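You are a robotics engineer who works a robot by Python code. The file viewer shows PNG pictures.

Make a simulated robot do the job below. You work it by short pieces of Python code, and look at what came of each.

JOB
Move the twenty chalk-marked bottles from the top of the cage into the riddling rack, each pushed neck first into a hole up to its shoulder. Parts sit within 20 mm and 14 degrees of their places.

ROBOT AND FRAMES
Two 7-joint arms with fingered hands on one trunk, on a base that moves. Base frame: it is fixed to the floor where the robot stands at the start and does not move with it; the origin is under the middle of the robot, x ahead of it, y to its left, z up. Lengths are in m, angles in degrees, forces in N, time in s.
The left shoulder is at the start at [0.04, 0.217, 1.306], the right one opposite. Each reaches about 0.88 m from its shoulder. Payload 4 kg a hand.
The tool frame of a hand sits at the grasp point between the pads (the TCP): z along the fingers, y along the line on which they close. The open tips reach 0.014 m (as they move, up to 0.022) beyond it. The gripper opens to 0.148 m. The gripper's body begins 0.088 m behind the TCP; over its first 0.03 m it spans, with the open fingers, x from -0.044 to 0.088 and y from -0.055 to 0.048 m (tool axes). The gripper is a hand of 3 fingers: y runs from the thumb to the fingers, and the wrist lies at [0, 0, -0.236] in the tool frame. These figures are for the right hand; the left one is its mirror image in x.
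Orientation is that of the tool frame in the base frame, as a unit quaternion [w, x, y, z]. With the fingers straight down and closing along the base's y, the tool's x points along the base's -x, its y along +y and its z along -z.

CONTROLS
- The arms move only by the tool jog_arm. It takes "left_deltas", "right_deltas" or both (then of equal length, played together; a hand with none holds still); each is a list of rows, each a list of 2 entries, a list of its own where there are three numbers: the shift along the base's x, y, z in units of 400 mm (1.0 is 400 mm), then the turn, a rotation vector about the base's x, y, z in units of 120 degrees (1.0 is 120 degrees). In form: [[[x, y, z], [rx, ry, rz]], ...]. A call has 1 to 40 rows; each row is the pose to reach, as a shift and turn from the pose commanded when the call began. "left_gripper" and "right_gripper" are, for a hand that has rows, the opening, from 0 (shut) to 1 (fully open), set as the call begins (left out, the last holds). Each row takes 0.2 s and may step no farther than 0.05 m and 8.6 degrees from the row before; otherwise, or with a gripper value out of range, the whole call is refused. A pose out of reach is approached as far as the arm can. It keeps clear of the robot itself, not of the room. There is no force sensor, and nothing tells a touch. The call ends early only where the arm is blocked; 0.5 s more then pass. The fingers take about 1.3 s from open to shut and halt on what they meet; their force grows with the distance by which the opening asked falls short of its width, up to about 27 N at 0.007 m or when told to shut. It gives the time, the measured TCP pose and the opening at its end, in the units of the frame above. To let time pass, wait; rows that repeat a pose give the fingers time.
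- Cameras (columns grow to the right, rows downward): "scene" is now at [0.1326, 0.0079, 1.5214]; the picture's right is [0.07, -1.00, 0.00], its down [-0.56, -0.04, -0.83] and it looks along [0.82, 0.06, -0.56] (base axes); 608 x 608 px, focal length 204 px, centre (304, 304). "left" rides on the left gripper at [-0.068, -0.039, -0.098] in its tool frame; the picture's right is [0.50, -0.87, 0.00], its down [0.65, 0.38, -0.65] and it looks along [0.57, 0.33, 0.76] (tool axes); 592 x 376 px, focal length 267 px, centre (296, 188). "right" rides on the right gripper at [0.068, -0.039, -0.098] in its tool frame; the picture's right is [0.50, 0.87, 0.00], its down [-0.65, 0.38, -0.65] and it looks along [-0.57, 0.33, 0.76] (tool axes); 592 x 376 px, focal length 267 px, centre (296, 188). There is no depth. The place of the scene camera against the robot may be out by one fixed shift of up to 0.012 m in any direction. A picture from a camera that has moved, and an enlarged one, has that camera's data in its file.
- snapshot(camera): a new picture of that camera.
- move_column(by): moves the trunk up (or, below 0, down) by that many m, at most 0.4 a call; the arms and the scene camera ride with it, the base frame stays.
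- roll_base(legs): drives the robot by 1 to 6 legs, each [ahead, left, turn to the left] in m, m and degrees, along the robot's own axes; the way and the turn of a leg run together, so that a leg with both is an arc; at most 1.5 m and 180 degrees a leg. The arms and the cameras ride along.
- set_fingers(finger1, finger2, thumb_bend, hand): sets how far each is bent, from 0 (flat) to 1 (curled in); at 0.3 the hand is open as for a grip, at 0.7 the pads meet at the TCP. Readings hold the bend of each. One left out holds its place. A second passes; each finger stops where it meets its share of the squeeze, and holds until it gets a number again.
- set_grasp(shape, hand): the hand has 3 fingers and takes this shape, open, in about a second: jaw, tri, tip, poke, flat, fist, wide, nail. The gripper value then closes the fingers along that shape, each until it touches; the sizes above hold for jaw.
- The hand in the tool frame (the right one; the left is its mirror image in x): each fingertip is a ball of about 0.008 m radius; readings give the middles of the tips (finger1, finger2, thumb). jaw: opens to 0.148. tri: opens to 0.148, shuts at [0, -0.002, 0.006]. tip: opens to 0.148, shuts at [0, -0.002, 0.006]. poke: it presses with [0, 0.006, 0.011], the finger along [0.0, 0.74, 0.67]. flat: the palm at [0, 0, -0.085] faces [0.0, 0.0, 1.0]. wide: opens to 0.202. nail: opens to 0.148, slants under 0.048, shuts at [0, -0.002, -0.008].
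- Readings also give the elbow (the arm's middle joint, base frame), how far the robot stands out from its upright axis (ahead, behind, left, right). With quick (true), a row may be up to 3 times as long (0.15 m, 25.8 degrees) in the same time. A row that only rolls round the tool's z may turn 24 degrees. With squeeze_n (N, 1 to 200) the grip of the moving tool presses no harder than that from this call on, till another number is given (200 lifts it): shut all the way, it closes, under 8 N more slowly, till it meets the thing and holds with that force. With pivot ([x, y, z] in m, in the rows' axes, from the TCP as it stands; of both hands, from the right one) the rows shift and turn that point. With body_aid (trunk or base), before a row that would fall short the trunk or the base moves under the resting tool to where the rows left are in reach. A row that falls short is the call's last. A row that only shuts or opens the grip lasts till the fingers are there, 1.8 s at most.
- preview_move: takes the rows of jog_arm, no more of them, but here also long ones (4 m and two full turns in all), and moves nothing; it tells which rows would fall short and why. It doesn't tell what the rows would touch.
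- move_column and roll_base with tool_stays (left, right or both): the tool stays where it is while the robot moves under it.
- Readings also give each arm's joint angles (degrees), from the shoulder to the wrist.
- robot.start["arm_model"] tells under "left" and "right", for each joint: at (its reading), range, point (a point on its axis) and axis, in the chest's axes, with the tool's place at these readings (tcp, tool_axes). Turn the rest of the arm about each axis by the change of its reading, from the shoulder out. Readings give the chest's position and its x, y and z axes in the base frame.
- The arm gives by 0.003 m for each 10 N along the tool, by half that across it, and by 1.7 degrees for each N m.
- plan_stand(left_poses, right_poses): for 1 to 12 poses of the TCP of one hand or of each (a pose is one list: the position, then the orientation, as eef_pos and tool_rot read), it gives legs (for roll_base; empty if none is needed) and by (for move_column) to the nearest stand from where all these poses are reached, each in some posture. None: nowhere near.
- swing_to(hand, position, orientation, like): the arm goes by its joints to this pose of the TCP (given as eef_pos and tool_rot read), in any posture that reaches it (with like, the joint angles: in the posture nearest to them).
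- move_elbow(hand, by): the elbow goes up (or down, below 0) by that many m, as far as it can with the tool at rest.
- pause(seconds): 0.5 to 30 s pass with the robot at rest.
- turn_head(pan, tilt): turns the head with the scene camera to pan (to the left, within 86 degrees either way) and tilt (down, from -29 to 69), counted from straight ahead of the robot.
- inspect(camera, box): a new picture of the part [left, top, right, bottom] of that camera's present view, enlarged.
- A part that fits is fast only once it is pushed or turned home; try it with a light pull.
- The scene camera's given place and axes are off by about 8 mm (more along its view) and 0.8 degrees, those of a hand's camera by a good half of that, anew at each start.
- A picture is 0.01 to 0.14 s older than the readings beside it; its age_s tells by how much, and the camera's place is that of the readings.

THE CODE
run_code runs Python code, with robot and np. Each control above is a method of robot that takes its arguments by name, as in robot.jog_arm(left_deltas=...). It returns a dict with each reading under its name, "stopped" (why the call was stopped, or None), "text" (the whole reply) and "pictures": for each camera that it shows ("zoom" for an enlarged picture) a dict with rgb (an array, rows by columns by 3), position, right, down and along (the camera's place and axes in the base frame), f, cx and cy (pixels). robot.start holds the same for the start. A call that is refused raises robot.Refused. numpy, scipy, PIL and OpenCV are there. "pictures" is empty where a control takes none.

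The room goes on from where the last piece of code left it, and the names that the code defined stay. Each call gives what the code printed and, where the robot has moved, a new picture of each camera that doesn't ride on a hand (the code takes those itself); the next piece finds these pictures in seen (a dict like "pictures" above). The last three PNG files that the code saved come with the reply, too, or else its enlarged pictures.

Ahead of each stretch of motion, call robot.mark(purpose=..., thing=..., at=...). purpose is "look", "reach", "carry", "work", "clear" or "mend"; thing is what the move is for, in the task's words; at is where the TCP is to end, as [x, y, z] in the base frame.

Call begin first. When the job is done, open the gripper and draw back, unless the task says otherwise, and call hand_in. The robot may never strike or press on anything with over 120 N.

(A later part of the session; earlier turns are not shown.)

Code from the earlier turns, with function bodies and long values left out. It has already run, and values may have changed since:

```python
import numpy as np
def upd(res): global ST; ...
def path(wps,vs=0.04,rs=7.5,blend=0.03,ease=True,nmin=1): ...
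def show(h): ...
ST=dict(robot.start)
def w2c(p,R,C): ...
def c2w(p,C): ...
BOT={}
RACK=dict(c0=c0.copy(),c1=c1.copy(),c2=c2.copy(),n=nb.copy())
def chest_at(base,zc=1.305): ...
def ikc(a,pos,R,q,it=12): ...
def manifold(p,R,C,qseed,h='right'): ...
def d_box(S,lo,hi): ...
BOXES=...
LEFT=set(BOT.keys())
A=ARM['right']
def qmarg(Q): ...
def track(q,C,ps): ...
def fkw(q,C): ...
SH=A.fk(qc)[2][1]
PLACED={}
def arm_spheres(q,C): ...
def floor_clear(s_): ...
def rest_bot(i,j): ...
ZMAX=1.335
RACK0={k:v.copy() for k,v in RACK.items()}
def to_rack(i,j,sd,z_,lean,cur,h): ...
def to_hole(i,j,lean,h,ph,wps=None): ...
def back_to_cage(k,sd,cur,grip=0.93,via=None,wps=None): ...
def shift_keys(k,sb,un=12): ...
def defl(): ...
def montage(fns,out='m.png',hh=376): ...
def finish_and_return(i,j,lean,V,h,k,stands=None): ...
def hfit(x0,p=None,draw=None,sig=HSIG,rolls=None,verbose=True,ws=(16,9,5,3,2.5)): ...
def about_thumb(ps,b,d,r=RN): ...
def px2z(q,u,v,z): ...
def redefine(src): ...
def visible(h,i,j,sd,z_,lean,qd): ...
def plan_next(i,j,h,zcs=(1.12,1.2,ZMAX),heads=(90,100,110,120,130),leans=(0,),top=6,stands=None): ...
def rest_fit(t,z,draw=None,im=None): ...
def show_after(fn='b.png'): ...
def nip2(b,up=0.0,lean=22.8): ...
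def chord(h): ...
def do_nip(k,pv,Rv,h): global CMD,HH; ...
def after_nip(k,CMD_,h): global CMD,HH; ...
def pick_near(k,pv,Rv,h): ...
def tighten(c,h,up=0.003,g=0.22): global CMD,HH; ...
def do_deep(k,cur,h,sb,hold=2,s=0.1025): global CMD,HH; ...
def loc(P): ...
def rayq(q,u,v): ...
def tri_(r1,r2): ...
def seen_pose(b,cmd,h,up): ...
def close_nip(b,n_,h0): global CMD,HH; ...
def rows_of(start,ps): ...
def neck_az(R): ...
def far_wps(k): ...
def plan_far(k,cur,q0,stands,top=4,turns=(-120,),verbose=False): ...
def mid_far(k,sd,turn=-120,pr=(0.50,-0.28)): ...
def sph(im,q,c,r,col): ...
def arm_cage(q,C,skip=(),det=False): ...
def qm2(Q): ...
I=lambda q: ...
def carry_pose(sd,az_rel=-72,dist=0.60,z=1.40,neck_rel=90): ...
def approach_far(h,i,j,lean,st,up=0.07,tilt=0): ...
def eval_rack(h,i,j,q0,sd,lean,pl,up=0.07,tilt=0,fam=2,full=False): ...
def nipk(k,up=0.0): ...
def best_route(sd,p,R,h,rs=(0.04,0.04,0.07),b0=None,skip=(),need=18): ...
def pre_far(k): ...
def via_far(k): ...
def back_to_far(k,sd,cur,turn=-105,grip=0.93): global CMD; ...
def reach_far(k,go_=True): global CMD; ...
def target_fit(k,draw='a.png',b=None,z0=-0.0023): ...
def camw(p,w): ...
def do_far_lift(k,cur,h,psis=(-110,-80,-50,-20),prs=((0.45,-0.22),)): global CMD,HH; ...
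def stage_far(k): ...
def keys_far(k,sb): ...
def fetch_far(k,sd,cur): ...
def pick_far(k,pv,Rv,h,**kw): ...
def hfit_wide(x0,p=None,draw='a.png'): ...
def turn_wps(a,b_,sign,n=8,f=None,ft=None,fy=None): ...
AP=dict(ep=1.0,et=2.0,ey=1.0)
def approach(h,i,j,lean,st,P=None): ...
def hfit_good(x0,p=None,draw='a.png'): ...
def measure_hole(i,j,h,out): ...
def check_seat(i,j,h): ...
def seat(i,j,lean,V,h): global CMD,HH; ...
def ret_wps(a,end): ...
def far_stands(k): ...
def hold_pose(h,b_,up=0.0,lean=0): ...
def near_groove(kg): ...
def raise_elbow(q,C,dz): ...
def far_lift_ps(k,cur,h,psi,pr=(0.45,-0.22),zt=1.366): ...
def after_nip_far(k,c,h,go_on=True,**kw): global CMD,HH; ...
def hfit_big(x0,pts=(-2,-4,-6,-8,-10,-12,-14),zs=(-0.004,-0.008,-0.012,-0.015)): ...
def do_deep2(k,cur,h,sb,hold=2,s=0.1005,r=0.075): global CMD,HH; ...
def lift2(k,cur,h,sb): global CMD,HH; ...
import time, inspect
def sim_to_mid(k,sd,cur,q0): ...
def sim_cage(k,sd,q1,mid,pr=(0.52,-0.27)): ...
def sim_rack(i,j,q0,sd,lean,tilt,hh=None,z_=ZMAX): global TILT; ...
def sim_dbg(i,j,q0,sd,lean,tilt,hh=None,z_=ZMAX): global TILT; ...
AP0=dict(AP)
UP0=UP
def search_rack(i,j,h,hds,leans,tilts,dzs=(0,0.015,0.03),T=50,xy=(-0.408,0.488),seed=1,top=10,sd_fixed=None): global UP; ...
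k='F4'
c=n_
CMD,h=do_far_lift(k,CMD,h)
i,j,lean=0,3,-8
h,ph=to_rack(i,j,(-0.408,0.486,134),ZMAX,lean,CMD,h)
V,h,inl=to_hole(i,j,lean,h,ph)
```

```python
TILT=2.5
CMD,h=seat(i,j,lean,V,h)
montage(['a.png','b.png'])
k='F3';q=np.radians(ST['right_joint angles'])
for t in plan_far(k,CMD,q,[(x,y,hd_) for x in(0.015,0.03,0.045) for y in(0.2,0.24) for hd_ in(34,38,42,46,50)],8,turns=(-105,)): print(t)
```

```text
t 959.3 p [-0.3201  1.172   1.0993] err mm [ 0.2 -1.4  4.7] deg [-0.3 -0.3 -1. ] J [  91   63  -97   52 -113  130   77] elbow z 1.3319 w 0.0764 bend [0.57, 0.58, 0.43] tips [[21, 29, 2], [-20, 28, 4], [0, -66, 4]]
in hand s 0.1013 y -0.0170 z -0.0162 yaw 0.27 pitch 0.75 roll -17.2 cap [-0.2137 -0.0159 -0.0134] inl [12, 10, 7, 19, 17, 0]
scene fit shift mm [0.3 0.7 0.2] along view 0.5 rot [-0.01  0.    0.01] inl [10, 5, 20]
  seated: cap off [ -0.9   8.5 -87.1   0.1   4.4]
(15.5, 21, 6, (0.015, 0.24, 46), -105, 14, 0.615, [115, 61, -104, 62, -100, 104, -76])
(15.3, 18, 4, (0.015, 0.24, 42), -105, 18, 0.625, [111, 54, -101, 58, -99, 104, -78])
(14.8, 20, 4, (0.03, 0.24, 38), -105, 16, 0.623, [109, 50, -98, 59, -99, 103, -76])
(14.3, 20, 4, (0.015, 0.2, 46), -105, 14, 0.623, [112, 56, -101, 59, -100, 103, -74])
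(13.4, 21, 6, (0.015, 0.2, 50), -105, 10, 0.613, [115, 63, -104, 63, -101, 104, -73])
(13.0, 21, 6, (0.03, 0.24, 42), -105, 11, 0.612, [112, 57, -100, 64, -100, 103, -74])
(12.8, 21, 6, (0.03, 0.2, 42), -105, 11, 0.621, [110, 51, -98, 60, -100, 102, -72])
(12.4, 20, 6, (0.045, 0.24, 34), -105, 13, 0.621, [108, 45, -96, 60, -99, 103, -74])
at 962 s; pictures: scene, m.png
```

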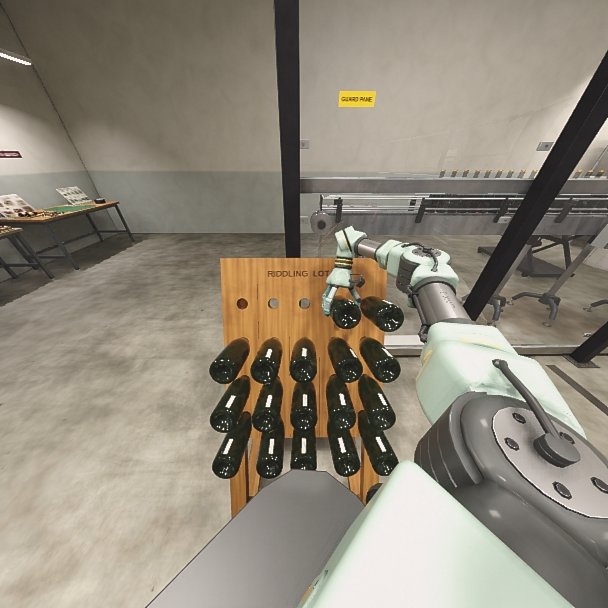

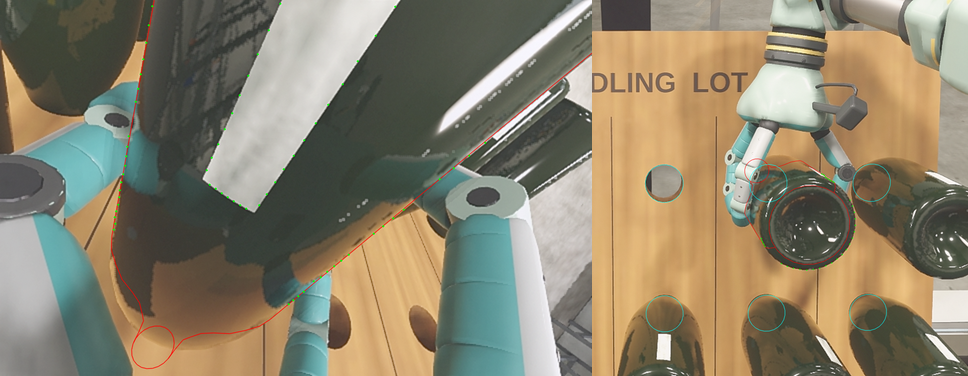

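```python
TILT=0;UP=UP0;AP.update(AP0)
print({kk:BOT[kk]['base'].round(4).tolist() for kk in('F3','F2','F1')})
def scan_far(k,q1,stands,dzs=(0,0.02,0.04),turns=(-105,),prs=((0.50,-0.28),),top=8):
    out=[];pk=far_wps(k)
    for sd in stands:
        C=chest_at(sd,ST['chest position'][2]);dm=max(np.linalg.norm(p-R[:,2]*0.236-c2w(SH,C)) for p,R in pk)
        if dm>0.634: continue
        for turn in turns:
          for pr in prs:
            mid=mid_far(k,sd,turn,pr);Qm,e0=track(q1,C,path([fkw(q1,C),mid],vs=0.05,rs=8,blend=0,ease=False))
            for dz in dzs:
                q2=raise_elbow(Qm[-1],C,dz) if dz else Qm[-1]
                ps2=path([mid]+turn_wps(mid,pk[0],1,f=lambda t:t),vs=0.06,rs=11,blend=0,ease=False)+pk;Q,e=track(q2,C,ps2)
                if e>0.002: continue
                m=qmarg(Q);ac=min(arm_cage(q_,C,det=True)[::-1] for q_ in Q);out.append((round(float(min(m.min(),16)+min(ac[0],22)*0.6),1),sd,dz,turn,round(m.min()),int(m.min(0).argmin()+1),ac,round(float(dm),3),I(Q[-len(pk)+3])))
    out.sort(key=lambda t:-t[0])
    for t in out[:top]: print(k,t)
    return out
q1,mid=sim_to_mid('F3',(0.02,0.24,42),CMD,q);print(I(q1))
t0=time.time()
o3=scan_far('F3',q1,[(x,0.238,hd_) for x in(0.005,0.02,0.035) for hd_ in(38,42,46,50)],top=5);print(time.time()-t0)
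```

```text
{'F3': [0.8587, 0.3339, 1.2722], 'F2': [0.8577, 0.4284, 1.2722], 'F1': [0.854, 0.5237, 1.2722]}
[120, 36, -95, 79, -119, 136, 50]
F3 (25.6, (0.005, 0.238, 46), 0, -105, 18, 4, (16, 'front'), 0.626, [115, 59, -105, 58, -100, 105, -80])
F3 (25.0, (0.035, 0.238, 38), 0.04, -105, 16, 3, (15, 'front'), 0.62, [117, 49, -113, 60, -87, 96, -74])
F3 (24.8, (0.005, 0.238, 46), 0.02, -105, 14, 3, (18, 'front'), 0.626, [119, 58, -113, 58, -93, 102, -79])
F3 (24.6, (0.02, 0.238, 38), 0.04, -105, 11, 4, (22, 'front'), 0.634, [116, 47, -114, 54, -86, 98, -79])
F3 (24.4, (0.02, 0.238, 42), 0.02, -105, 20, 4, (14, 'front'), 0.623, [115, 54, -107, 59, -95, 102, -77])
6.452241897583008
at 962 s; pictures: none, as the robot has not moved
```

```python
print(BOXES);t0=time.time()
LEFT0=set(LEFT)
LEFT.discard('F3')
o2=scan_far('F2',q1,[(x,0.238,hd_) for x in(0.0,0.015,0.03,0.045) for hd_ in(40,45,50,55,60)],dzs=(0,0.03,0.06),top=6)
LEFT.discard('F2')
o1=scan_far('F1',q1,[(x,0.238,hd_) for x in(0.0,0.015,0.03,0.045) for hd_ in(45,50,55,60,65,70)],dzs=(0,0.03,0.06),top=6)
LEFT.update(LEFT0);print(time.time()-t0,LEFT)
```

```text
{'front': ([0.315, -0.5, 0], [0.3452, 0.62, 1.277]), 'post': ([0.3, 0.572, 0], [0.36, 0.63, 1.312]), 'left': ([0.3, 0.59, 0], [1.0, 0.63, 1.377]), 'right': ([0.36, -0.48, 0], [0.6, -0.445, 1.336]), 'rpost': ([0.31, -0.48, 0], [0.366, -0.437, 1.338]), 'right2': ([0.6, -0.48, 0], [1.0, -0.438, 1.336])}
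F2 (20.8, (0.015, 0.238, 50), 0.03, -105, 15, 4, (10, 'front'), 0.63, [118, 54, -113, 57, -91, 97, -71])
F2 (19.8, (0.0, 0.238, 55), 0, -105, 14, 4, (9, 'front'), 0.63, [116, 61, -106, 56, -101, 104, -74])
F2 (19.0, (0.03, 0.238, 50), 0.03, -105, 16, 3, (5, 'front'), 0.617, [119, 56, -113, 63, -92, 96, -66])
F2 (19.0, (0.045, 0.238, 45), 0.03, -105, 20, 3, (5, 'front'), 0.618, [115, 49, -109, 63, -91, 95, -64])
F2 (18.7, (0.03, 0.238, 45), 0.03, -105, 14, 4, (8, 'front'), 0.631, [114, 47, -110, 57, -90, 96, -69])
F2 (18.4, (0.015, 0.238, 50), 0, -105, 15, 4, (6, 'front'), 0.63, [112, 55, -102, 57, -100, 103, -71])
F1 (16.0, (0.015, 0.238, 65), 0, -105, 19, 3, (0, 'front'), 0.624, [119, 66, -107, 60, -104, 102, -64])
F1 (16.0, (0.03, 0.238, 60), 0, -105, 20, 4, (0, 'front'), 0.623, [114, 59, -103, 61, -103, 101, -61])
F1 (16.0, (0.03, 0.238, 60), 0.03, -105, 14, 3, (3, 'front'), 0.623, [120, 58, -114, 61, -94, 95, -60])
F1 (16.0, (0.045, 0.238, 55), 0, -105, 19, 4, (0, 'front'), 0.624, [111, 53, -99, 61, -103, 100, -59])
F1 (16.0, (0.045, 0.238, 55), 0.03, -105, 19, 3, (0, 'front'), 0.624, [116, 52, -111, 61, -93, 94, -58])
F1 (15.4, (0.03, 0.238, 65), 0, -105, 20, 3, (-1, 'front'), 0.611, [120, 67, -107, 66, -105, 102, -60])
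10.028317213058472 {'F3', 'F2', 'F1'}
at 962 s; pictures: none, as the robot has not moved
```

```python
print(np.degrees(A.lim).round(),SH)
def arm_det(q,C):
    P=A.fk(q)[2];sh,el=[c2w(P[k],C) for k in(1,3)];S=np.vstack([np.r_[sh,0.082],np.r_[sh+(el-sh)*0.2,0.068],np.r_[sh+(el-sh)*0.35,0.062],np.r_[sh+(el-sh)*0.55,0.058],np.r_[sh+(el-sh)*0.8,0.068],arm_spheres(q,C)[2:]])
    return sh.round(3),el.round(3),(d_box(S,*BOXES['front'])*1000).astype(int)
C=chest_at((0.03,0.238,60),1.33);print(arm_det(np.radians([120, 58, -114, 61, -94, 95, -60]),C))
def static_scan(k,stands,z_=1.333):
    pk=far_wps(k);out=[];ps=pk[3:]
    for sd in stands:
        C=chest_at(sd,z_);dm=max(np.linalg.norm(p-R[:,2]*0.236-c2w(SH,C)) for p,R in pk)
        if dm>0.636: continue
        q0,e=ikc(A,*w2c(*pk[3],C),np.radians([118,60,-108,60,-100,102,-70]))
        if e>0.002: continue
        M=[m for m in manifold(*pk[3],C,q0) if qmarg(m).min()>8 and -145<np.degrees(m[2])<-70];best=None
        for m in M[::max(1,len(M)//7)]:
            Q,e=track(m,C,ps);Q0,e0=track(m,C,pk[:3][::-1]);Q=np.vstack([Q0,Q])
            if max(e,e0)>0.002: continue
            mg=qmarg(Q);ac=min(arm_cage(q_,C) for q_ in Q);sc=min(mg.min(),14)*1.5+min(ac,25)
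            if best is None or sc>best[0]: best=(round(float(sc),1),sd,round(mg.min()),int(mg.min(0).argmin()+1),ac,round(float(dm),3),I(m))
        if best: out.append(best)
    out.sort(key=lambda t:-t[0]);return out
LEFT.discard('F3');LEFT.discard('F2');t0=time.time()
for t in static_scan('F1',[(x,0.24,hd_) for x in(-0.06,-0.04,-0.02,0.0,0.02) for hd_ in(60,68,76,84,92,100)])[:12]: print(t)
LEFT.update(LEFT0);print(time.time()-t0)
```

```text
[[ -66.  170.]
 [ -23.  147.]
 [-147.  147.]
 [   2.  144.]
 [-164.  164.]
 [-164.  164.]
 [-172.  172.]] [ 0.0351 -0.2171  0.0009]
(array([0.241, 0.169, 1.328]), array([0.593, 0.188, 1.426]), array([  4,   2,  26,  82, 155, 218, 265, 317, 360, 392]))
(34.8, (-0.02, 0.24, 100), 7, 2, 33, 0.624, [39, 126, -71, 58, -59, 86, -85])
(30.2, (0.0, 0.24, 100), 4, 2, 24, 0.606, [43, 128, -70, 66, -63, 83, -79])
(26.0, (0.02, 0.24, 60), 15, 4, 5, 0.629, [118, 58, -112, 58, -96, 97, -63])
(24.0, (0.0, 0.24, 68), 15, 3, 3, 0.628, [122, 69, -111, 58, -105, 103, -68])
(21.0, (0.02, 0.24, 68), 17, 3, 0, 0.611, [123, 71, -110, 65, -106, 103, -62])
(16.4, (0.02, 0.24, 100), 1, 2, 15, 0.588, [42, 132, -71, 73, -59, 79, -75])
(13.8, (-0.02, 0.24, 76), 7, 3, 4, 0.632, [132, 79, -114, 55, -115, 111, -75])
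(-3.9, (0.0, 0.24, 76), 0, 1, -4, 0.615, [141, 81, -123, 63, -114, 110, -69])
(-9.0, (0.0, 0.24, 84), 0, 5, -9, 0.607, [106, 93, -72, 67, -137, 128, -79])
(-11.8, (0.02, 0.24, 84), 0, 6, -12, 0.589, [110, 95, -76, 73, -136, 128, -74])
(-17.0, (0.02, 0.24, 92), 0, 5, -17, 0.586, [114, 104, -71, 74, -150, 140, -85])
4.655276536941528
at 962 s; pictures: none, as the robot has not moved
```

```python
def arm_front(q,C):
    P=A.fk(q)[2];sh,el=[c2w(P[k],C) for k in(1,3)];t=np.linspace(0,1,21);r=np.interp(t,[0,0.2,0.35,0.55,0.8,1],[0.082,0.068,0.062,0.058,0.068,0.075])
    return d_box(np.c_[sh+np.outer(t,el-sh),r],*BOXES['front']).min()*1000
for kk,stands in(('F1',[(0.0,0.24,62),(-0.01,0.24,68),(0.01,0.24,62),(-0.025,0.245,74)]),('F2',[(0.0,0.24,50),(-0.01,0.24,56),(0.015,0.24,46)])):
  pk=far_wps(kk)
  for sd in stands:
    C=chest_at(sd,1.332);print(kk,sd,'floor %.0f'%(floor_clear(np.array(sd))*1000),'reach',[round(float(np.linalg.norm(p-R[:,2]*0.236-c2w(SH,C))),3) for p,R in pk])
    q0,e=ikc(A,*w2c(*pk[3],C),np.radians([118,60,-108,60,-100,102,-70]))
    M=sorted([m for m in manifold(*pk[3],C,q0) if -147<np.degrees(m[2])<-100],key=lambda m:-m[2])
    for m in M[::2][:6]: print('   ',I(m),'clear %.0f'%arm_front(m,C),'elbow z %.3f'%arm_spheres(m,C)[2,2])
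```

```text
F1 (0.0, 0.24, 62) floor 24 reach [0.642, 0.618, 0.609, 0.607, 0.612, 0.617, 0.607, 0.596, 0.586, 0.58, 0.595, 0.583]
    [114, 59, -103, 51, -103, 103, -69] clear 6 elbow z 1.410
    [118, 58, -113, 51, -96, 99, -69] clear 8 elbow z 1.422
    [122, 57, -123, 51, -88, 95, -69] clear 11 elbow z 1.434
    [126, 56, -132, 51, -80, 91, -69] clear 13 elbow z 1.447
    [129, 54, -142, 51, -72, 88, -70] clear 15 elbow z 1.459
F1 (-0.01, 0.24, 68) floor 24 reach [0.637, 0.614, 0.605, 0.603, 0.608, 0.613, 0.603, 0.593, 0.583, 0.577, 0.591, 0.578]
    [116, 68, -101, 53, -111, 108, -72] clear 5 elbow z 1.397
    [121, 67, -111, 53, -104, 104, -71] clear 7 elbow z 1.408
    [127, 66, -121, 53, -97, 100, -70] clear 9 elbow z 1.419
    [131, 65, -131, 53, -90, 97, -70] clear 12 elbow z 1.431
    [135, 63, -141, 53, -83, 93, -70] clear 14 elbow z 1.443
F1 (0.01, 0.24, 62) floor 24 reach [0.633, 0.609, 0.6, 0.598, 0.603, 0.608, 0.598, 0.587, 0.577, 0.571, 0.586, 0.575]
    [114, 61, -103, 56, -104, 102, -66] clear 2 elbow z 1.408
    [119, 60, -113, 56, -97, 98, -66] clear 4 elbow z 1.421
    [124, 59, -123, 56, -89, 94, -65] clear 6 elbow z 1.434
    [128, 57, -132, 56, -81, 90, -66] clear 8 elbow z 1.447
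    [131, 55, -142, 56, -73, 87, -67] clear 10 elbow z 1.461
F1 (-0.025, 0.245, 74) floor 19 reach [0.638, 0.616, 0.607, 0.605, 0.61, 0.615, 0.606, 0.596, 0.587, 0.581, 0.592, 0.58]
    [122, 76, -103, 52, -117, 113, -77] clear 5 elbow z 1.387
    [129, 75, -113, 52, -112, 110, -76] clear 7 elbow z 1.395
    [135, 74, -124, 52, -106, 106, -75] clear 9 elbow z 1.404
    [141, 73, -134, 52, -100, 103, -74] clear 12 elbow z 1.414
    [145, 72, -144, 52, -93, 99, -74] clear 15 elbow z 1.425
F2 (0.0, 0.24, 50) floor 24 reach [0.642, 0.619, 0.611, 0.609, 0.613, 0.619, 0.61, 0.6, 0.591, 0.585, 0.596, 0.583]
    [111, 53, -102, 50, -100, 104, -76] clear 13 elbow z 1.414
    [115, 52, -112, 50, -92, 100, -76] clear 16 elbow z 1.427
    [119, 51, -121, 50, -84, 96, -76] clear 19 elbow z 1.439
    [123, 49, -131, 50, -75, 92, -77] clear 23 elbow z 1.452
    [126, 47, -140, 50, -67, 89, -78] clear 25 elbow z 1.465
F2 (-0.01, 0.24, 56) floor 24 reach [0.636, 0.614, 0.605, 0.603, 0.608, 0.613, 0.605, 0.596, 0.587, 0.581, 0.59, 0.577]
    [115, 61, -104, 53, -103, 106, -77] clear 11 elbow z 1.409
    [120, 61, -114, 53, -96, 102, -76] clear 14 elbow z 1.421
    [124, 59, -124, 53, -88, 98, -76] clear 18 elbow z 1.433
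    [128, 58, -133, 53, -80, 94, -76] clear 21 elbow z 1.446
    [132, 56, -143, 53, -72, 90, -77] clear 24 elbow z 1.459
F2 (0.015, 0.24, 46) floor 24 reach [0.64, 0.617, 0.609, 0.606, 0.611, 0.616, 0.607, 0.597, 0.588, 0.582, 0.594, 0.581]
    [110, 48, -101, 52, -99, 102, -73] clear 11 elbow z 1.416
    [114, 47, -110, 52, -90, 98, -73] clear 15 elbow z 1.430
    [117, 46, -120, 52, -82, 94, -73] clear 17 elbow z 1.443
    [121, 45, -129, 52, -73, 90, -74] clear 20 elbow z 1.456
    [124, 43, -138, 52, -65, 87, -76] clear 23 elbow z 1.469
at 962 s; pictures: none, as the robot has not moved
```

```python
redefine(inspect.getsource(pre_far).replace("    return hand_on(b,SN+0.004,","    if k in('F3','F2','F1'): return hand_on(b,SN+0.024,-0.042,0.096,16,RN)\n    return hand_on(b,SN+0.004,"))
MIDP=[(0.50,-0.28)]
redefine('''def mid_far(k,sd,turn=-120,pr=None):
    pr=pr or MIDP[0]
    return np.r_[np.array(sd[:2])+Rz(sd[2])[:2,:2]@np.array(pr),1.345],Rz(turn)@Bframe(azof(BOT[k]),0,0)@T0
''')
o3=scan_far('F3',q1,[(x,0.238,hd_) for x in(-0.005,0.005,0.015,0.025) for hd_ in(36,39,42,45)],dzs=(0,0.02),turns=(-100,),top=8)
```

```text
F3 (29.2, (-0.005, 0.238, 42), 0.02, -100, 18, 4, (23, 'front'), 0.625, [113, 50, -108, 47, -94, 104, -85])
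F3 (29.2, (-0.005, 0.238, 45), 0.02, -100, 17, 3, (22, 'front'), 0.618, [116, 55, -110, 52, -95, 104, -83])
F3 (29.2, (0.005, 0.238, 39), 0.02, -100, 19, 4, (23, 'front'), 0.625, [112, 46, -106, 48, -93, 104, -84])
F3 (29.2, (0.005, 0.238, 42), 0.02, -100, 20, 3, (22, 'front'), 0.616, [114, 52, -108, 53, -94, 103, -81])
F3 (29.2, (0.015, 0.238, 36), 0.02, -100, 19, 4, (23, 'front'), 0.625, [111, 43, -105, 48, -93, 103, -82])
F3 (28.6, (-0.005, 0.238, 42), 0, -100, 18, 4, (21, 'front'), 0.625, [111, 50, -102, 47, -99, 107, -85])
F3 (28.6, (0.015, 0.238, 39), 0.02, -100, 22, 3, (21, 'front'), 0.616, [112, 48, -106, 53, -94, 102, -80])
F3 (28.0, (0.005, 0.238, 39), 0, -100, 19, 4, (20, 'front'), 0.625, [110, 47, -101, 48, -98, 106, -84])
at 962 s; pictures: none, as the robot has not moved
```

```python
k='F3';sd=(-0.002,0.237,42)
back_to_far(k,sd,CMD,turn=-100)
reach_far(k);pv,Rv,h=target_fit(k)
montage(['a.png','b.png'])
```

```text
rows 19 e 0.0002 margin 17.0 {'board': 41, 'hbody': 274, 'placed': 13} [[-0.34, 0.27, 55.58], [-0.0, 0.24, 42.0]] {'floor': 17, 'front': 54, 'side': 30, 'low': 50, 'top': 35}
t 967.8 p [-0.5347  1.05    1.3424] err mm [-0.3  3.   1.7] deg [ 0.1 -0.2 -0.2] J [ 124   42  -98   83 -118  136   42] elbow z 1.4868 w 0.1378 bend [0.33, 0.33, 0.32] tips [[67, 39, 6], [-66, 39, 6], [0, -77, 6]]
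drive [[-0.236, -0.052, -76.925], [0.195, -0.28, -13.575]] -> [-0.0045  0.2307 42.    ] err [-0.0025 -0.0063  0.    ] dt 6.4
right t 974.2 p [0.559  0.3593 1.3445] q [-0.001, -0.652, 0.758, -0.002] w 0.1378 bend [0.33, 0.33, 0.32] J [123.5, 42.1, -98.4, 83.0, -118.4, 136.5, 41.6] elbow [0.505, 0.0981, 1.489] base [-0.0045, 0.2307, 42.0] chest z 1.3304
  rest (0, 3) depth 85.6 yaw 0.1 sag 5.2 roll -6 [0, 7, 0, 1, 0, 3, 6]
rows 14 e 0.0002 margin [39. 65. 25. 17. 46. 28. 78.] reach 0.626 (23, 'front') {'front': 183, 'side': 155, 'low': 50, 'top': 32} | every row is in reach | expect [122, 42, -112, 39, -105, 123, -94]
t 978.1 p [0.7348 0.3029 1.3478] err mm [ 2.2  0.8 -0.7] deg [0.1 0.3 0.1] J [ 123   42 -112   39 -105  123  -94] elbow z 1.4799 w 0.1378 bend [0.33, 0.33, 0.32] tips [[67, 39, 6], [-66, 39, 6], [0, -77, 6]]
  elbow [0.5086, 0.1004, 1.4799]
in hand s 0.1246 y -0.0037 z 0.0760 yaw -0.07 pitch 0.30 roll -9.4 cap [-0.1904 -0.004   0.077 ] inl [5, 3, 5, 13, 26, 11]
  hand seen - given mm [ 1.2  2.6 -1.5] used [ 1.1  2.6 -1.8] deg [-0.    0.   -0.08]
at 978 s; pictures: scene, m.png
```

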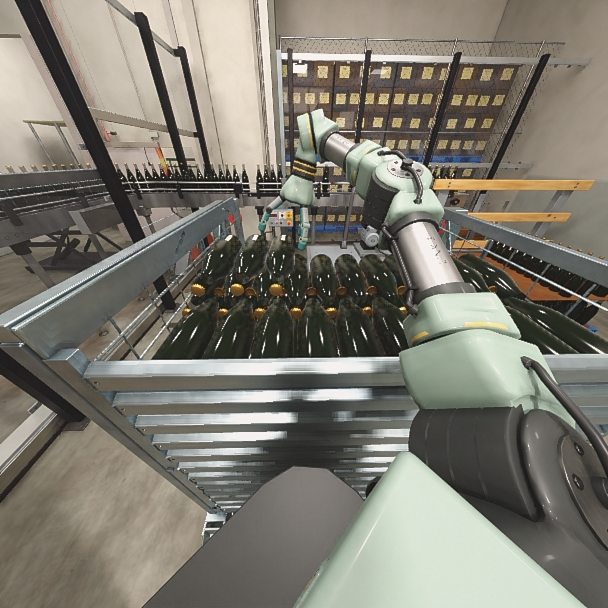

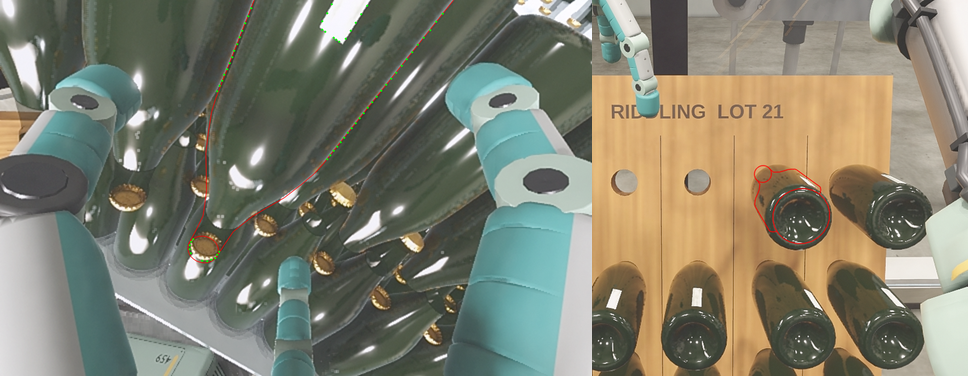

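```python
redefine('''def do_nip3(k,pv,Rv,h):
    global CMD,HH
    b=BOT[k];n_=about_thumb(nip2(b,0.001),b,0.4)
    ps=path([(pv,Rv),nip2(b,0.034,21),nip2(b,0.012)],vs=0.024,rs=6,blend=0.008)+[nip2(b,0.004),n_]
    Q,e=track(np.radians(ST['right_joint angles']),chest(),ps);print('  e %.4f'%e,'margin',qmarg(Q).min().round(),'rail %.0f'%min(arm_front(q_,chest()) for q_ in Q));assert e<0.002
    robot.mark(purpose='reach',thing='chalk-marked bottle on the cage',at=n_[0].tolist())
    res=send(ps,(pv,Rv),grip=GN);CMD=n_;assert not res['stopped'],res['stopped']
    h0,p=hfit([SN,-0.021,0.003,0,0,h['x'][5]-5],sig=np.array([0.003,0.003,0.003,0.8,0.8,10]),rolls=h['x'][5]+np.arange(-18,10,1.),draw='a.png');HH=h0
    assert abs(h0['x'][1]+0.021)<0.004 and h0['x'][2]<0.0075,'nip pose off'
    dz=np.clip(0.0034-h0['x'][2],-0.003,0.002);n2=(n_[0]+Z*dz*(abs(dz)>0.0007),n_[1])
    res=send([n2]*4,n_,grip=0.35,quiet=True);CMD=n2;print('  close1',ST['clock'],ST['right_bend'],defl())
    c_=n2
    if min(defl())<2: c_=about_thumb(n2,b,1.2)
    if sum(defl())<=19: res=send([c_]*3,n2,grip=0.28,quiet=True)
    CMD=c_;print('  close2',ST['clock'],ST['right_bend'],defl(),ST['right_fingertips'])
    h1,p=hfit(h0['x']-np.array([0,0,0.002,0,0,0]),draw='a.png',sig=SG);HH=h1;print('  chord mm %.1f'%(chord(h1)*1000))
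    return c_,h1
''')
c,h=do_nip3(k,pv,Rv,h)
```

```text
e 0.0001 margin 17.0 rail 22
t 980.1 p [0.7565 0.3079 1.2651] err mm [ 0.2 -2.8  4.2] deg [-0.  -0.1 -0.1] J [ 112   50 -103   49  -99  107  -84] elbow z 1.4233 w 0.1274 bend [0.35, 0.36, 0.36] tips [[62, 36, 7], [-62, 35, 6], [0, -72, 5]]
in hand s 0.1041 y -0.0205 z 0.0020 yaw 0.10 pitch 0.24 roll -14.8 cap [-0.2109 -0.0201  0.0029] inl [10, 8, 7, 17, 24, 10]
  close1 981.7 [0.43, 0.48, 0.38] [-0.1, 2.9]
  close2 982.9 [0.54, 0.57, 0.41] [8.1, 10.9] [[0.0287, 0.0259, 0.0033], [-0.0229, 0.0258, 0.0031], [0.0003, -0.0711, 0.0036]]
in hand s 0.1041 y -0.0210 z 0.0017 yaw 0.05 pitch 0.23 roll -13.7 cap [-0.2109 -0.0208  0.0026] inl [10, 8, 7, 16, 24, 10]
  chord mm -1.7
at 983 s; pictures: scene, a.png
```

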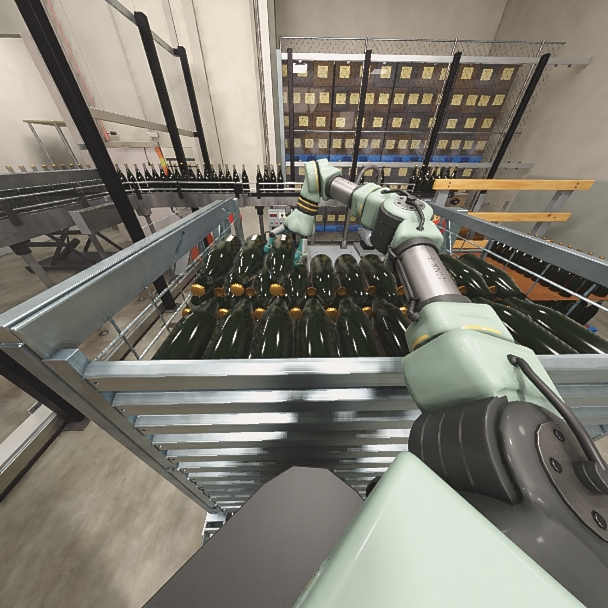

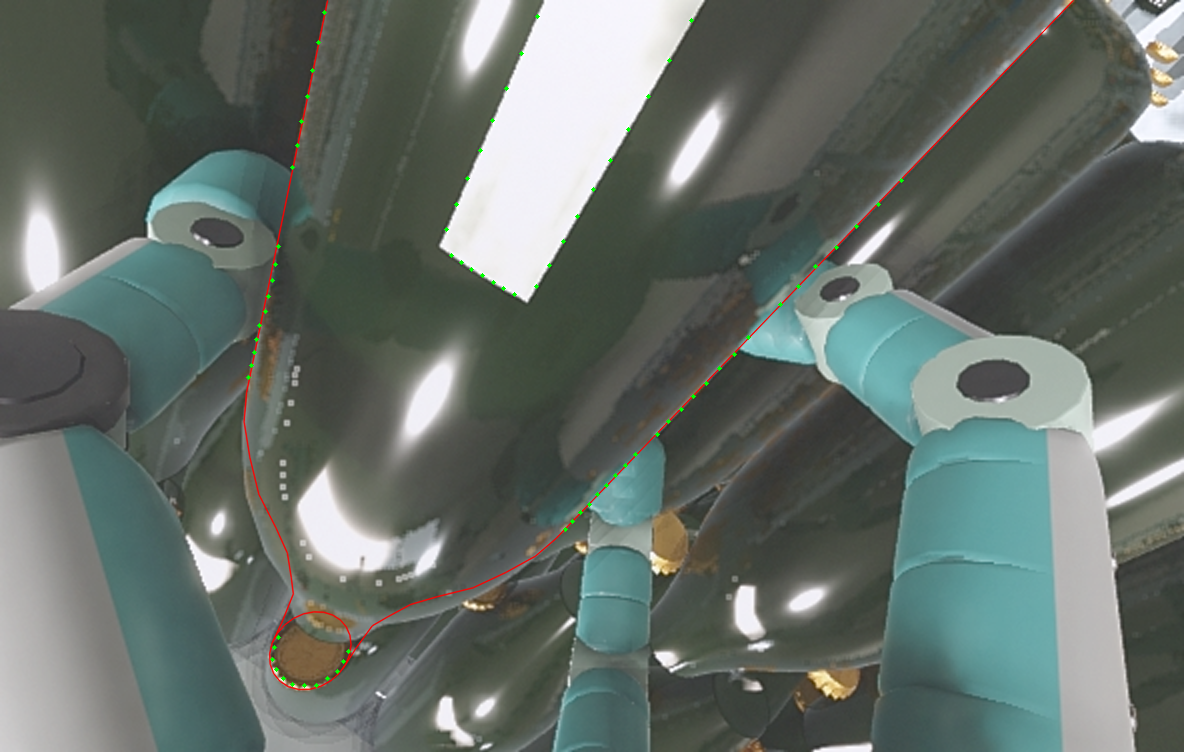

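```python
CMD,h=after_nip_far(k,c,h,go_on=False)
```

```text
rows 11 {'front': 343, 'side': 220, 'low': 34, 'top': 17, 'b_top': 21, 'b_side': 236, 'b_rail': 188} margin 17.0
t 985.8 p [0.7379 0.2228 1.3038] err mm [ 0.5 -4.1  2.3] deg [-0.3 -0.  -0.2] J [ 126   51 -118   52 -110  124  -94] elbow z 1.4653 w 0.0777 bend [0.56, 0.58, 0.42] tips [[25, 28, 4], [-20, 28, 4], [0, -68, 5]]
in hand s 0.1047 y -0.0188 z 0.0040 yaw 0.81 pitch -3.43 roll -13.4 cap [-0.2099 -0.0158 -0.0086] inl [9, 5, 7, 17, 18, 10]
t 986.9 p [0.737  0.2114 1.2752] err mm [-0.9 -3.   5. ] deg [ 0.1 -0.6 -0. ] J [ 124   56 -116   59 -111  119  -89] elbow z 1.4458 w 0.0776 bend [0.57, 0.58, 0.42] tips [[23, 27, 4], [-21, 28, 2], [0, -69, 4]]
in hand s 0.1046 y -0.0196 z 0.0037 yaw 0.46 pitch -0.70 roll -13.4 cap [-0.2104 -0.0179  0.0011] inl [10, 6, 7, 16, 22, 11]
  staged off mm [ 0.5 -1.1 -3.2] ax [ 0.    -0.009  0.014]
t 990.1 p [0.7435 0.2122 1.2601] err mm [ 2.  -3.9  1.4] deg [-0.3 -0.2 -0.1] J [ 122   51 -120   56 -114  121  -90] elbow z 1.45 w 0.1336 bend [0.34, 0.34, 0.34] tips [[65, 37, 6], [-64, 38, 5], [0, -75, 6]]
in hand s 0.0994 y -0.0213 z -0.0130 yaw -0.05 pitch -0.15 roll -7.4 cap [-0.2156 -0.0214 -0.0135] inl [12, 10, 7, 13, 23, 8]
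  close1 991.5 [0.51, 0.51, 0.38] [3.3, 2.7]
  close2 992.3 [0.56, 0.56, 0.42] [11.6, 11.5]
t 994.3 p [0.7028 0.2114 1.3319] err mm [ 2.3 -3.5  1.2] deg [-0.5 -0.2  0. ] J [ 134   51 -124   62 -116  131  -91] elbow z 1.4919 w 0.0789 bend [0.56, 0.56, 0.43] tips [[24, 28, 4], [-24, 28, 4], [0, -66, 4]]
in hand s 0.0990 y -0.0168 z -0.0150 yaw 0.25 pitch 0.09 roll -7.1 cap [-0.216  -0.0159 -0.0147] inl [13, 11, 7, 19, 22, 9]
at 994 s; pictures: scene, a.png
```

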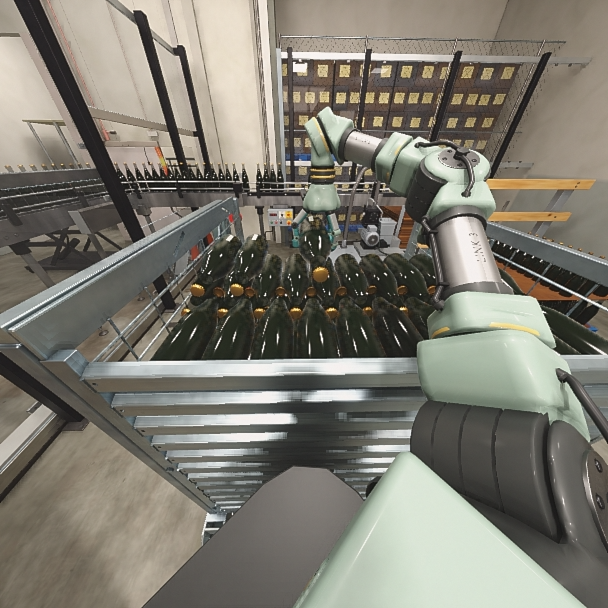

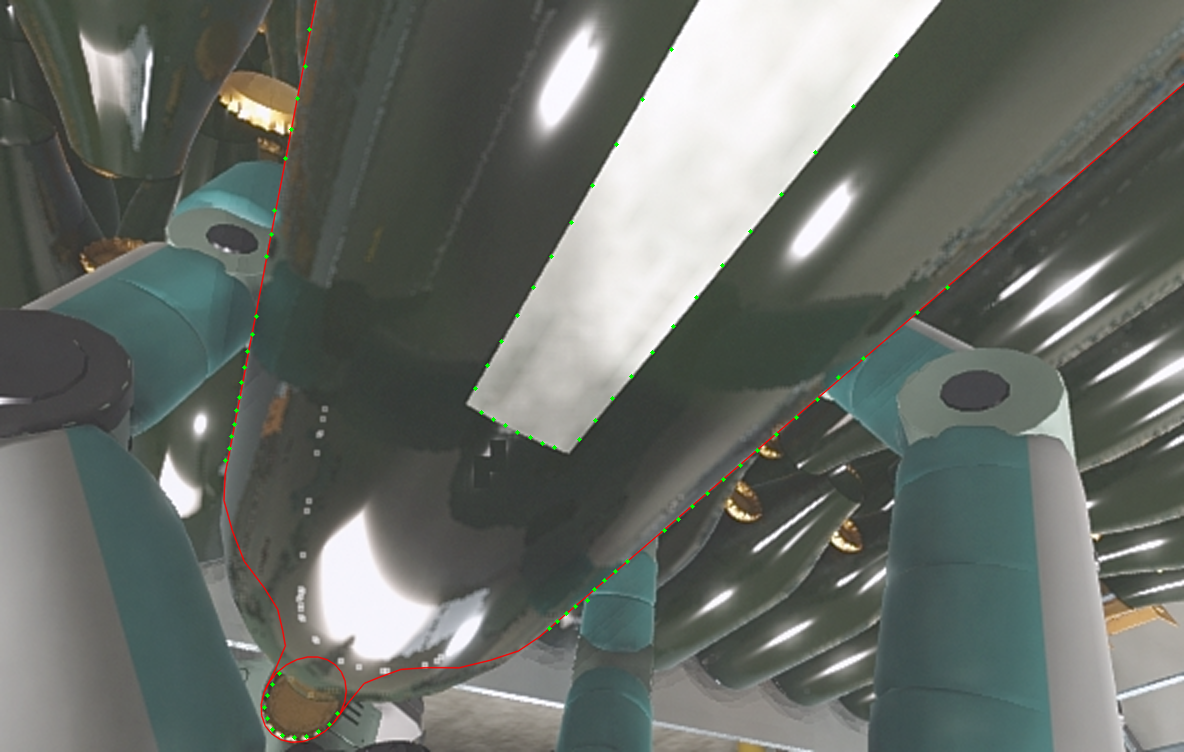

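```python
redefine(inspect.getsource(do_far_lift).replace("cl['b_rail'])>=12","cl['b_rail'])>=25").replace("best_route((-0.405,0.485,140),*ps[-1],h)","best_route((-0.405,0.485,150),*ps[-1],h,need=22)"))
CMD,h=do_far_lift(k,CMD,h,psis=(-100,-80,-60),prs=((0.49,-0.33),(0.46,-0.37),(0.44,-0.33)))
RACK.update({k_:v.copy() for k_,v in RACK0.items()})
for t in PLACED: PLACED[t]=rest_bot(*t)
o=search_rack(0,2,h,(130,158),(-22,2),(2.0,3.0),dzs=(0,0.03),xy=(-0.408,0.486),T=45)
```

```text
psi -100 (0.49, -0.33) rows 16 e 0.0002 m 19 {'front': 219, 'side': 218, 'low': 50, 'top': 82, 'b_top': 48, 'b_side': 71, 'b_rail': 147} self 0.063 arm 41 True
t 998.8 p [0.581  0.31   1.3677] err mm [ 0.7 -3.4  1.7] deg [-0.2  0.4 -0.1] J [ 127   47  -99   82 -126  146   29] elbow z 1.4909 w 0.0781 bend [0.56, 0.56, 0.43] tips [[23, 28, 4], [-23, 28, 4], [0, -66, 4]]
in hand s 0.0991 y -0.0167 z -0.0149 yaw 0.45 pitch 0.18 roll -6.9 cap [-0.2159 -0.015  -0.0142] inl [12, 11, 6, 19, 19, 10]
395
(34, 4, 0.03, 142, -16, 3.0, {'ep': 0.41, 'et': 1.82, 'ey': 0.99}, 0.0, [98, 69, -109, 59, -90, 110, 94], 83, 17)
(32, 6, 0.03, 144, -17, 3.0, {'ep': 0.7, 'et': 2.28, 'ey': 1.2}, 0.025, [101, 73, -112, 61, -88, 109, 95], 81, 16)
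(32, 4, 0.03, 141, -18, 2.0, {'ep': 0.45, 'et': 2.28, 'ey': 1.83}, 0.023, [97, 69, -108, 59, -87, 109, 95], 83, 15)
(31, 4, 0.03, 144, -6, 2.0, {'ep': 0.81, 'et': 2.05, 'ey': 1.14}, 0.0, [100, 67, -113, 58, -99, 118, 92], 80, 18)
(32, 4, 0.03, 141, -19, 2.0, {'ep': 0.8, 'et': 2.03, 'ey': 1.59}, 0.0, [97, 69, -107, 59, -87, 108, 95], 82, 15)
(32, 6, 0.03, 141, -22, 2.0, {'ep': 0.58, 'et': 1.52, 'ey': 0.84}, 0.032, [96, 71, -106, 60, -84, 106, 96], 79, 13)
(31, 4, 0.03, 141, -15, 2.0, {'ep': 1.1, 'et': 2.3, 'ey': 1.81}, 0.005, [97, 67, -107, 58, -91, 112, 94], 79, 18)
(31, 6, 0.03, 144, -17, 2.0, {'ep': 0.49, 'et': 1.66, 'ey': 1.72}, 0.015, [101, 73, -113, 61, -88, 108, 95], 79, 16)
(31, 4, 0.03, 139, -17, 3.0, {'ep': 0.99, 'et': 2.08, 'ey': 1.45}, 0.031, [95, 65, -105, 56, -90, 111, 94], 78, 16)
(30, 4, 0.03, 142, -5, 3.0, {'ep': 0.63, 'et': 1.18, 'ey': 1.94}, 0.004, [99, 63, -112, 56, -99, 119, 90], 77, 18)
at 999 s; pictures: scene, a.png
```

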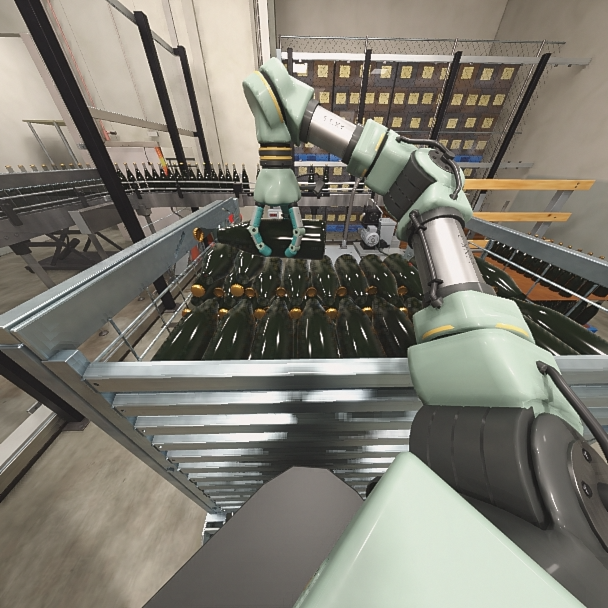

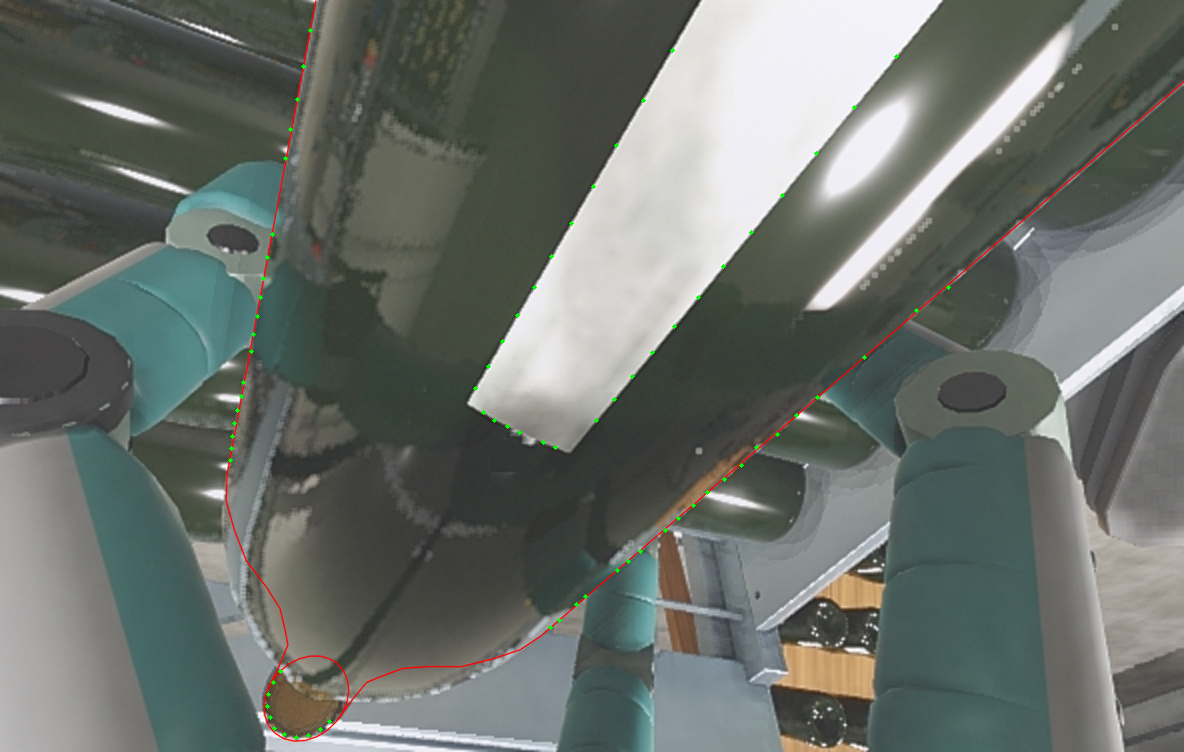

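```python
i,j,lean=0,2,-8;TILT=2.5;UP=0.008;AP.update(ep=0.7,et=2.0,ey=1.15)
h,ph=to_rack(i,j,(-0.408,0.486,143),ZMAX,lean,CMD,h)
res=upd(robot.move_elbow(hand='right',by=0.033));show('right')
h,ph=hfit(h['x'])
V,h,inl=to_hole(i,j,lean,h,ph)
```

```text
route [[-0.4, 0.27, 42.0], [-0.41, 0.49, 143.0]] {'floor': 24, 'front': 75, 'side': 49, 'low': 50, 'top': 84, 'b_top': 56, 'b_side': 31, 'b_rail': 60}
drive [[-0.268, 0.293, 0.0], [0.248, -0.002, 101.0]] -> [ -0.409    0.4879 143.1   ] err [-0.001   0.0019  0.1   ] dt 6.9
in hand s 0.0988 y -0.0170 z -0.0145 yaw 0.27 pitch 0.11 roll -6.8 cap [-0.2162 -0.016  -0.0141] inl [13, 11, 7, 21, 22, 12]
  rack refit: holes 3 rms 0.11 moved mm [ 2.5 -2.1 -2.1] rot [-0.05 -0.01 -0.09]
right t 1007.0 p [-0.5941  1.0447  1.3661] q [0.003, 1.0, 0.022, 0.002] w 0.0778 bend [0.56, 0.57, 0.43] J [135.6, 45.3, -113.6, 81.7, -109.5, 132.6, 35.4] elbow [-0.3266, 0.9954, 1.5207] base [-0.409, 0.4879, 143.1] chest z 1.3318
in hand s 0.0988 y -0.0170 z -0.0145 yaw 0.29 pitch 0.16 roll -6.8 cap [-0.2162 -0.0159 -0.0139] inl [13, 11, 7, 20, 22, 12]
  rows 15 e 0.0002 margin 33.0 {'board': 176, 'hbody': 235, 'bbody': 185, 'barm': 84, 'bboard': 21, 'placed': 28}
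t 1011.2 p [-0.4453  1.0734  1.1633] err mm [0.4 1.  0.2] deg [ 0.1 -0.3 -0.1] J [ 109   78 -106   89  -99  120  116] elbow z 1.3584 w 0.077 bend [0.58, 0.57, 0.43] tips [[20, 28, 3], [-23, 28, 4], [0, -66, 4]]
in hand s 0.0976 y -0.0171 z -0.0147 yaw -0.87 pitch 1.31 roll -6.9 cap [-0.2173 -0.0204 -0.0097] inl [14, 12, 7, 20, 22, 7]
  rack refit: holes 2 rms 0.16 moved mm [-0.5  0.4 -0.2] rot [-0.  0. -0.]
scene fit shift mm [-0.2  1.1  0.9] along view 0.3 rot [-0.03 -0.01 -0.01] inl [10, 9, 20]
  cap off [ 1.5  2.1 22.7  1.   1.2] by readings [ 1.6  0.9 23.3]
at 1011 s; pictures: scene, a.png, b.png
```

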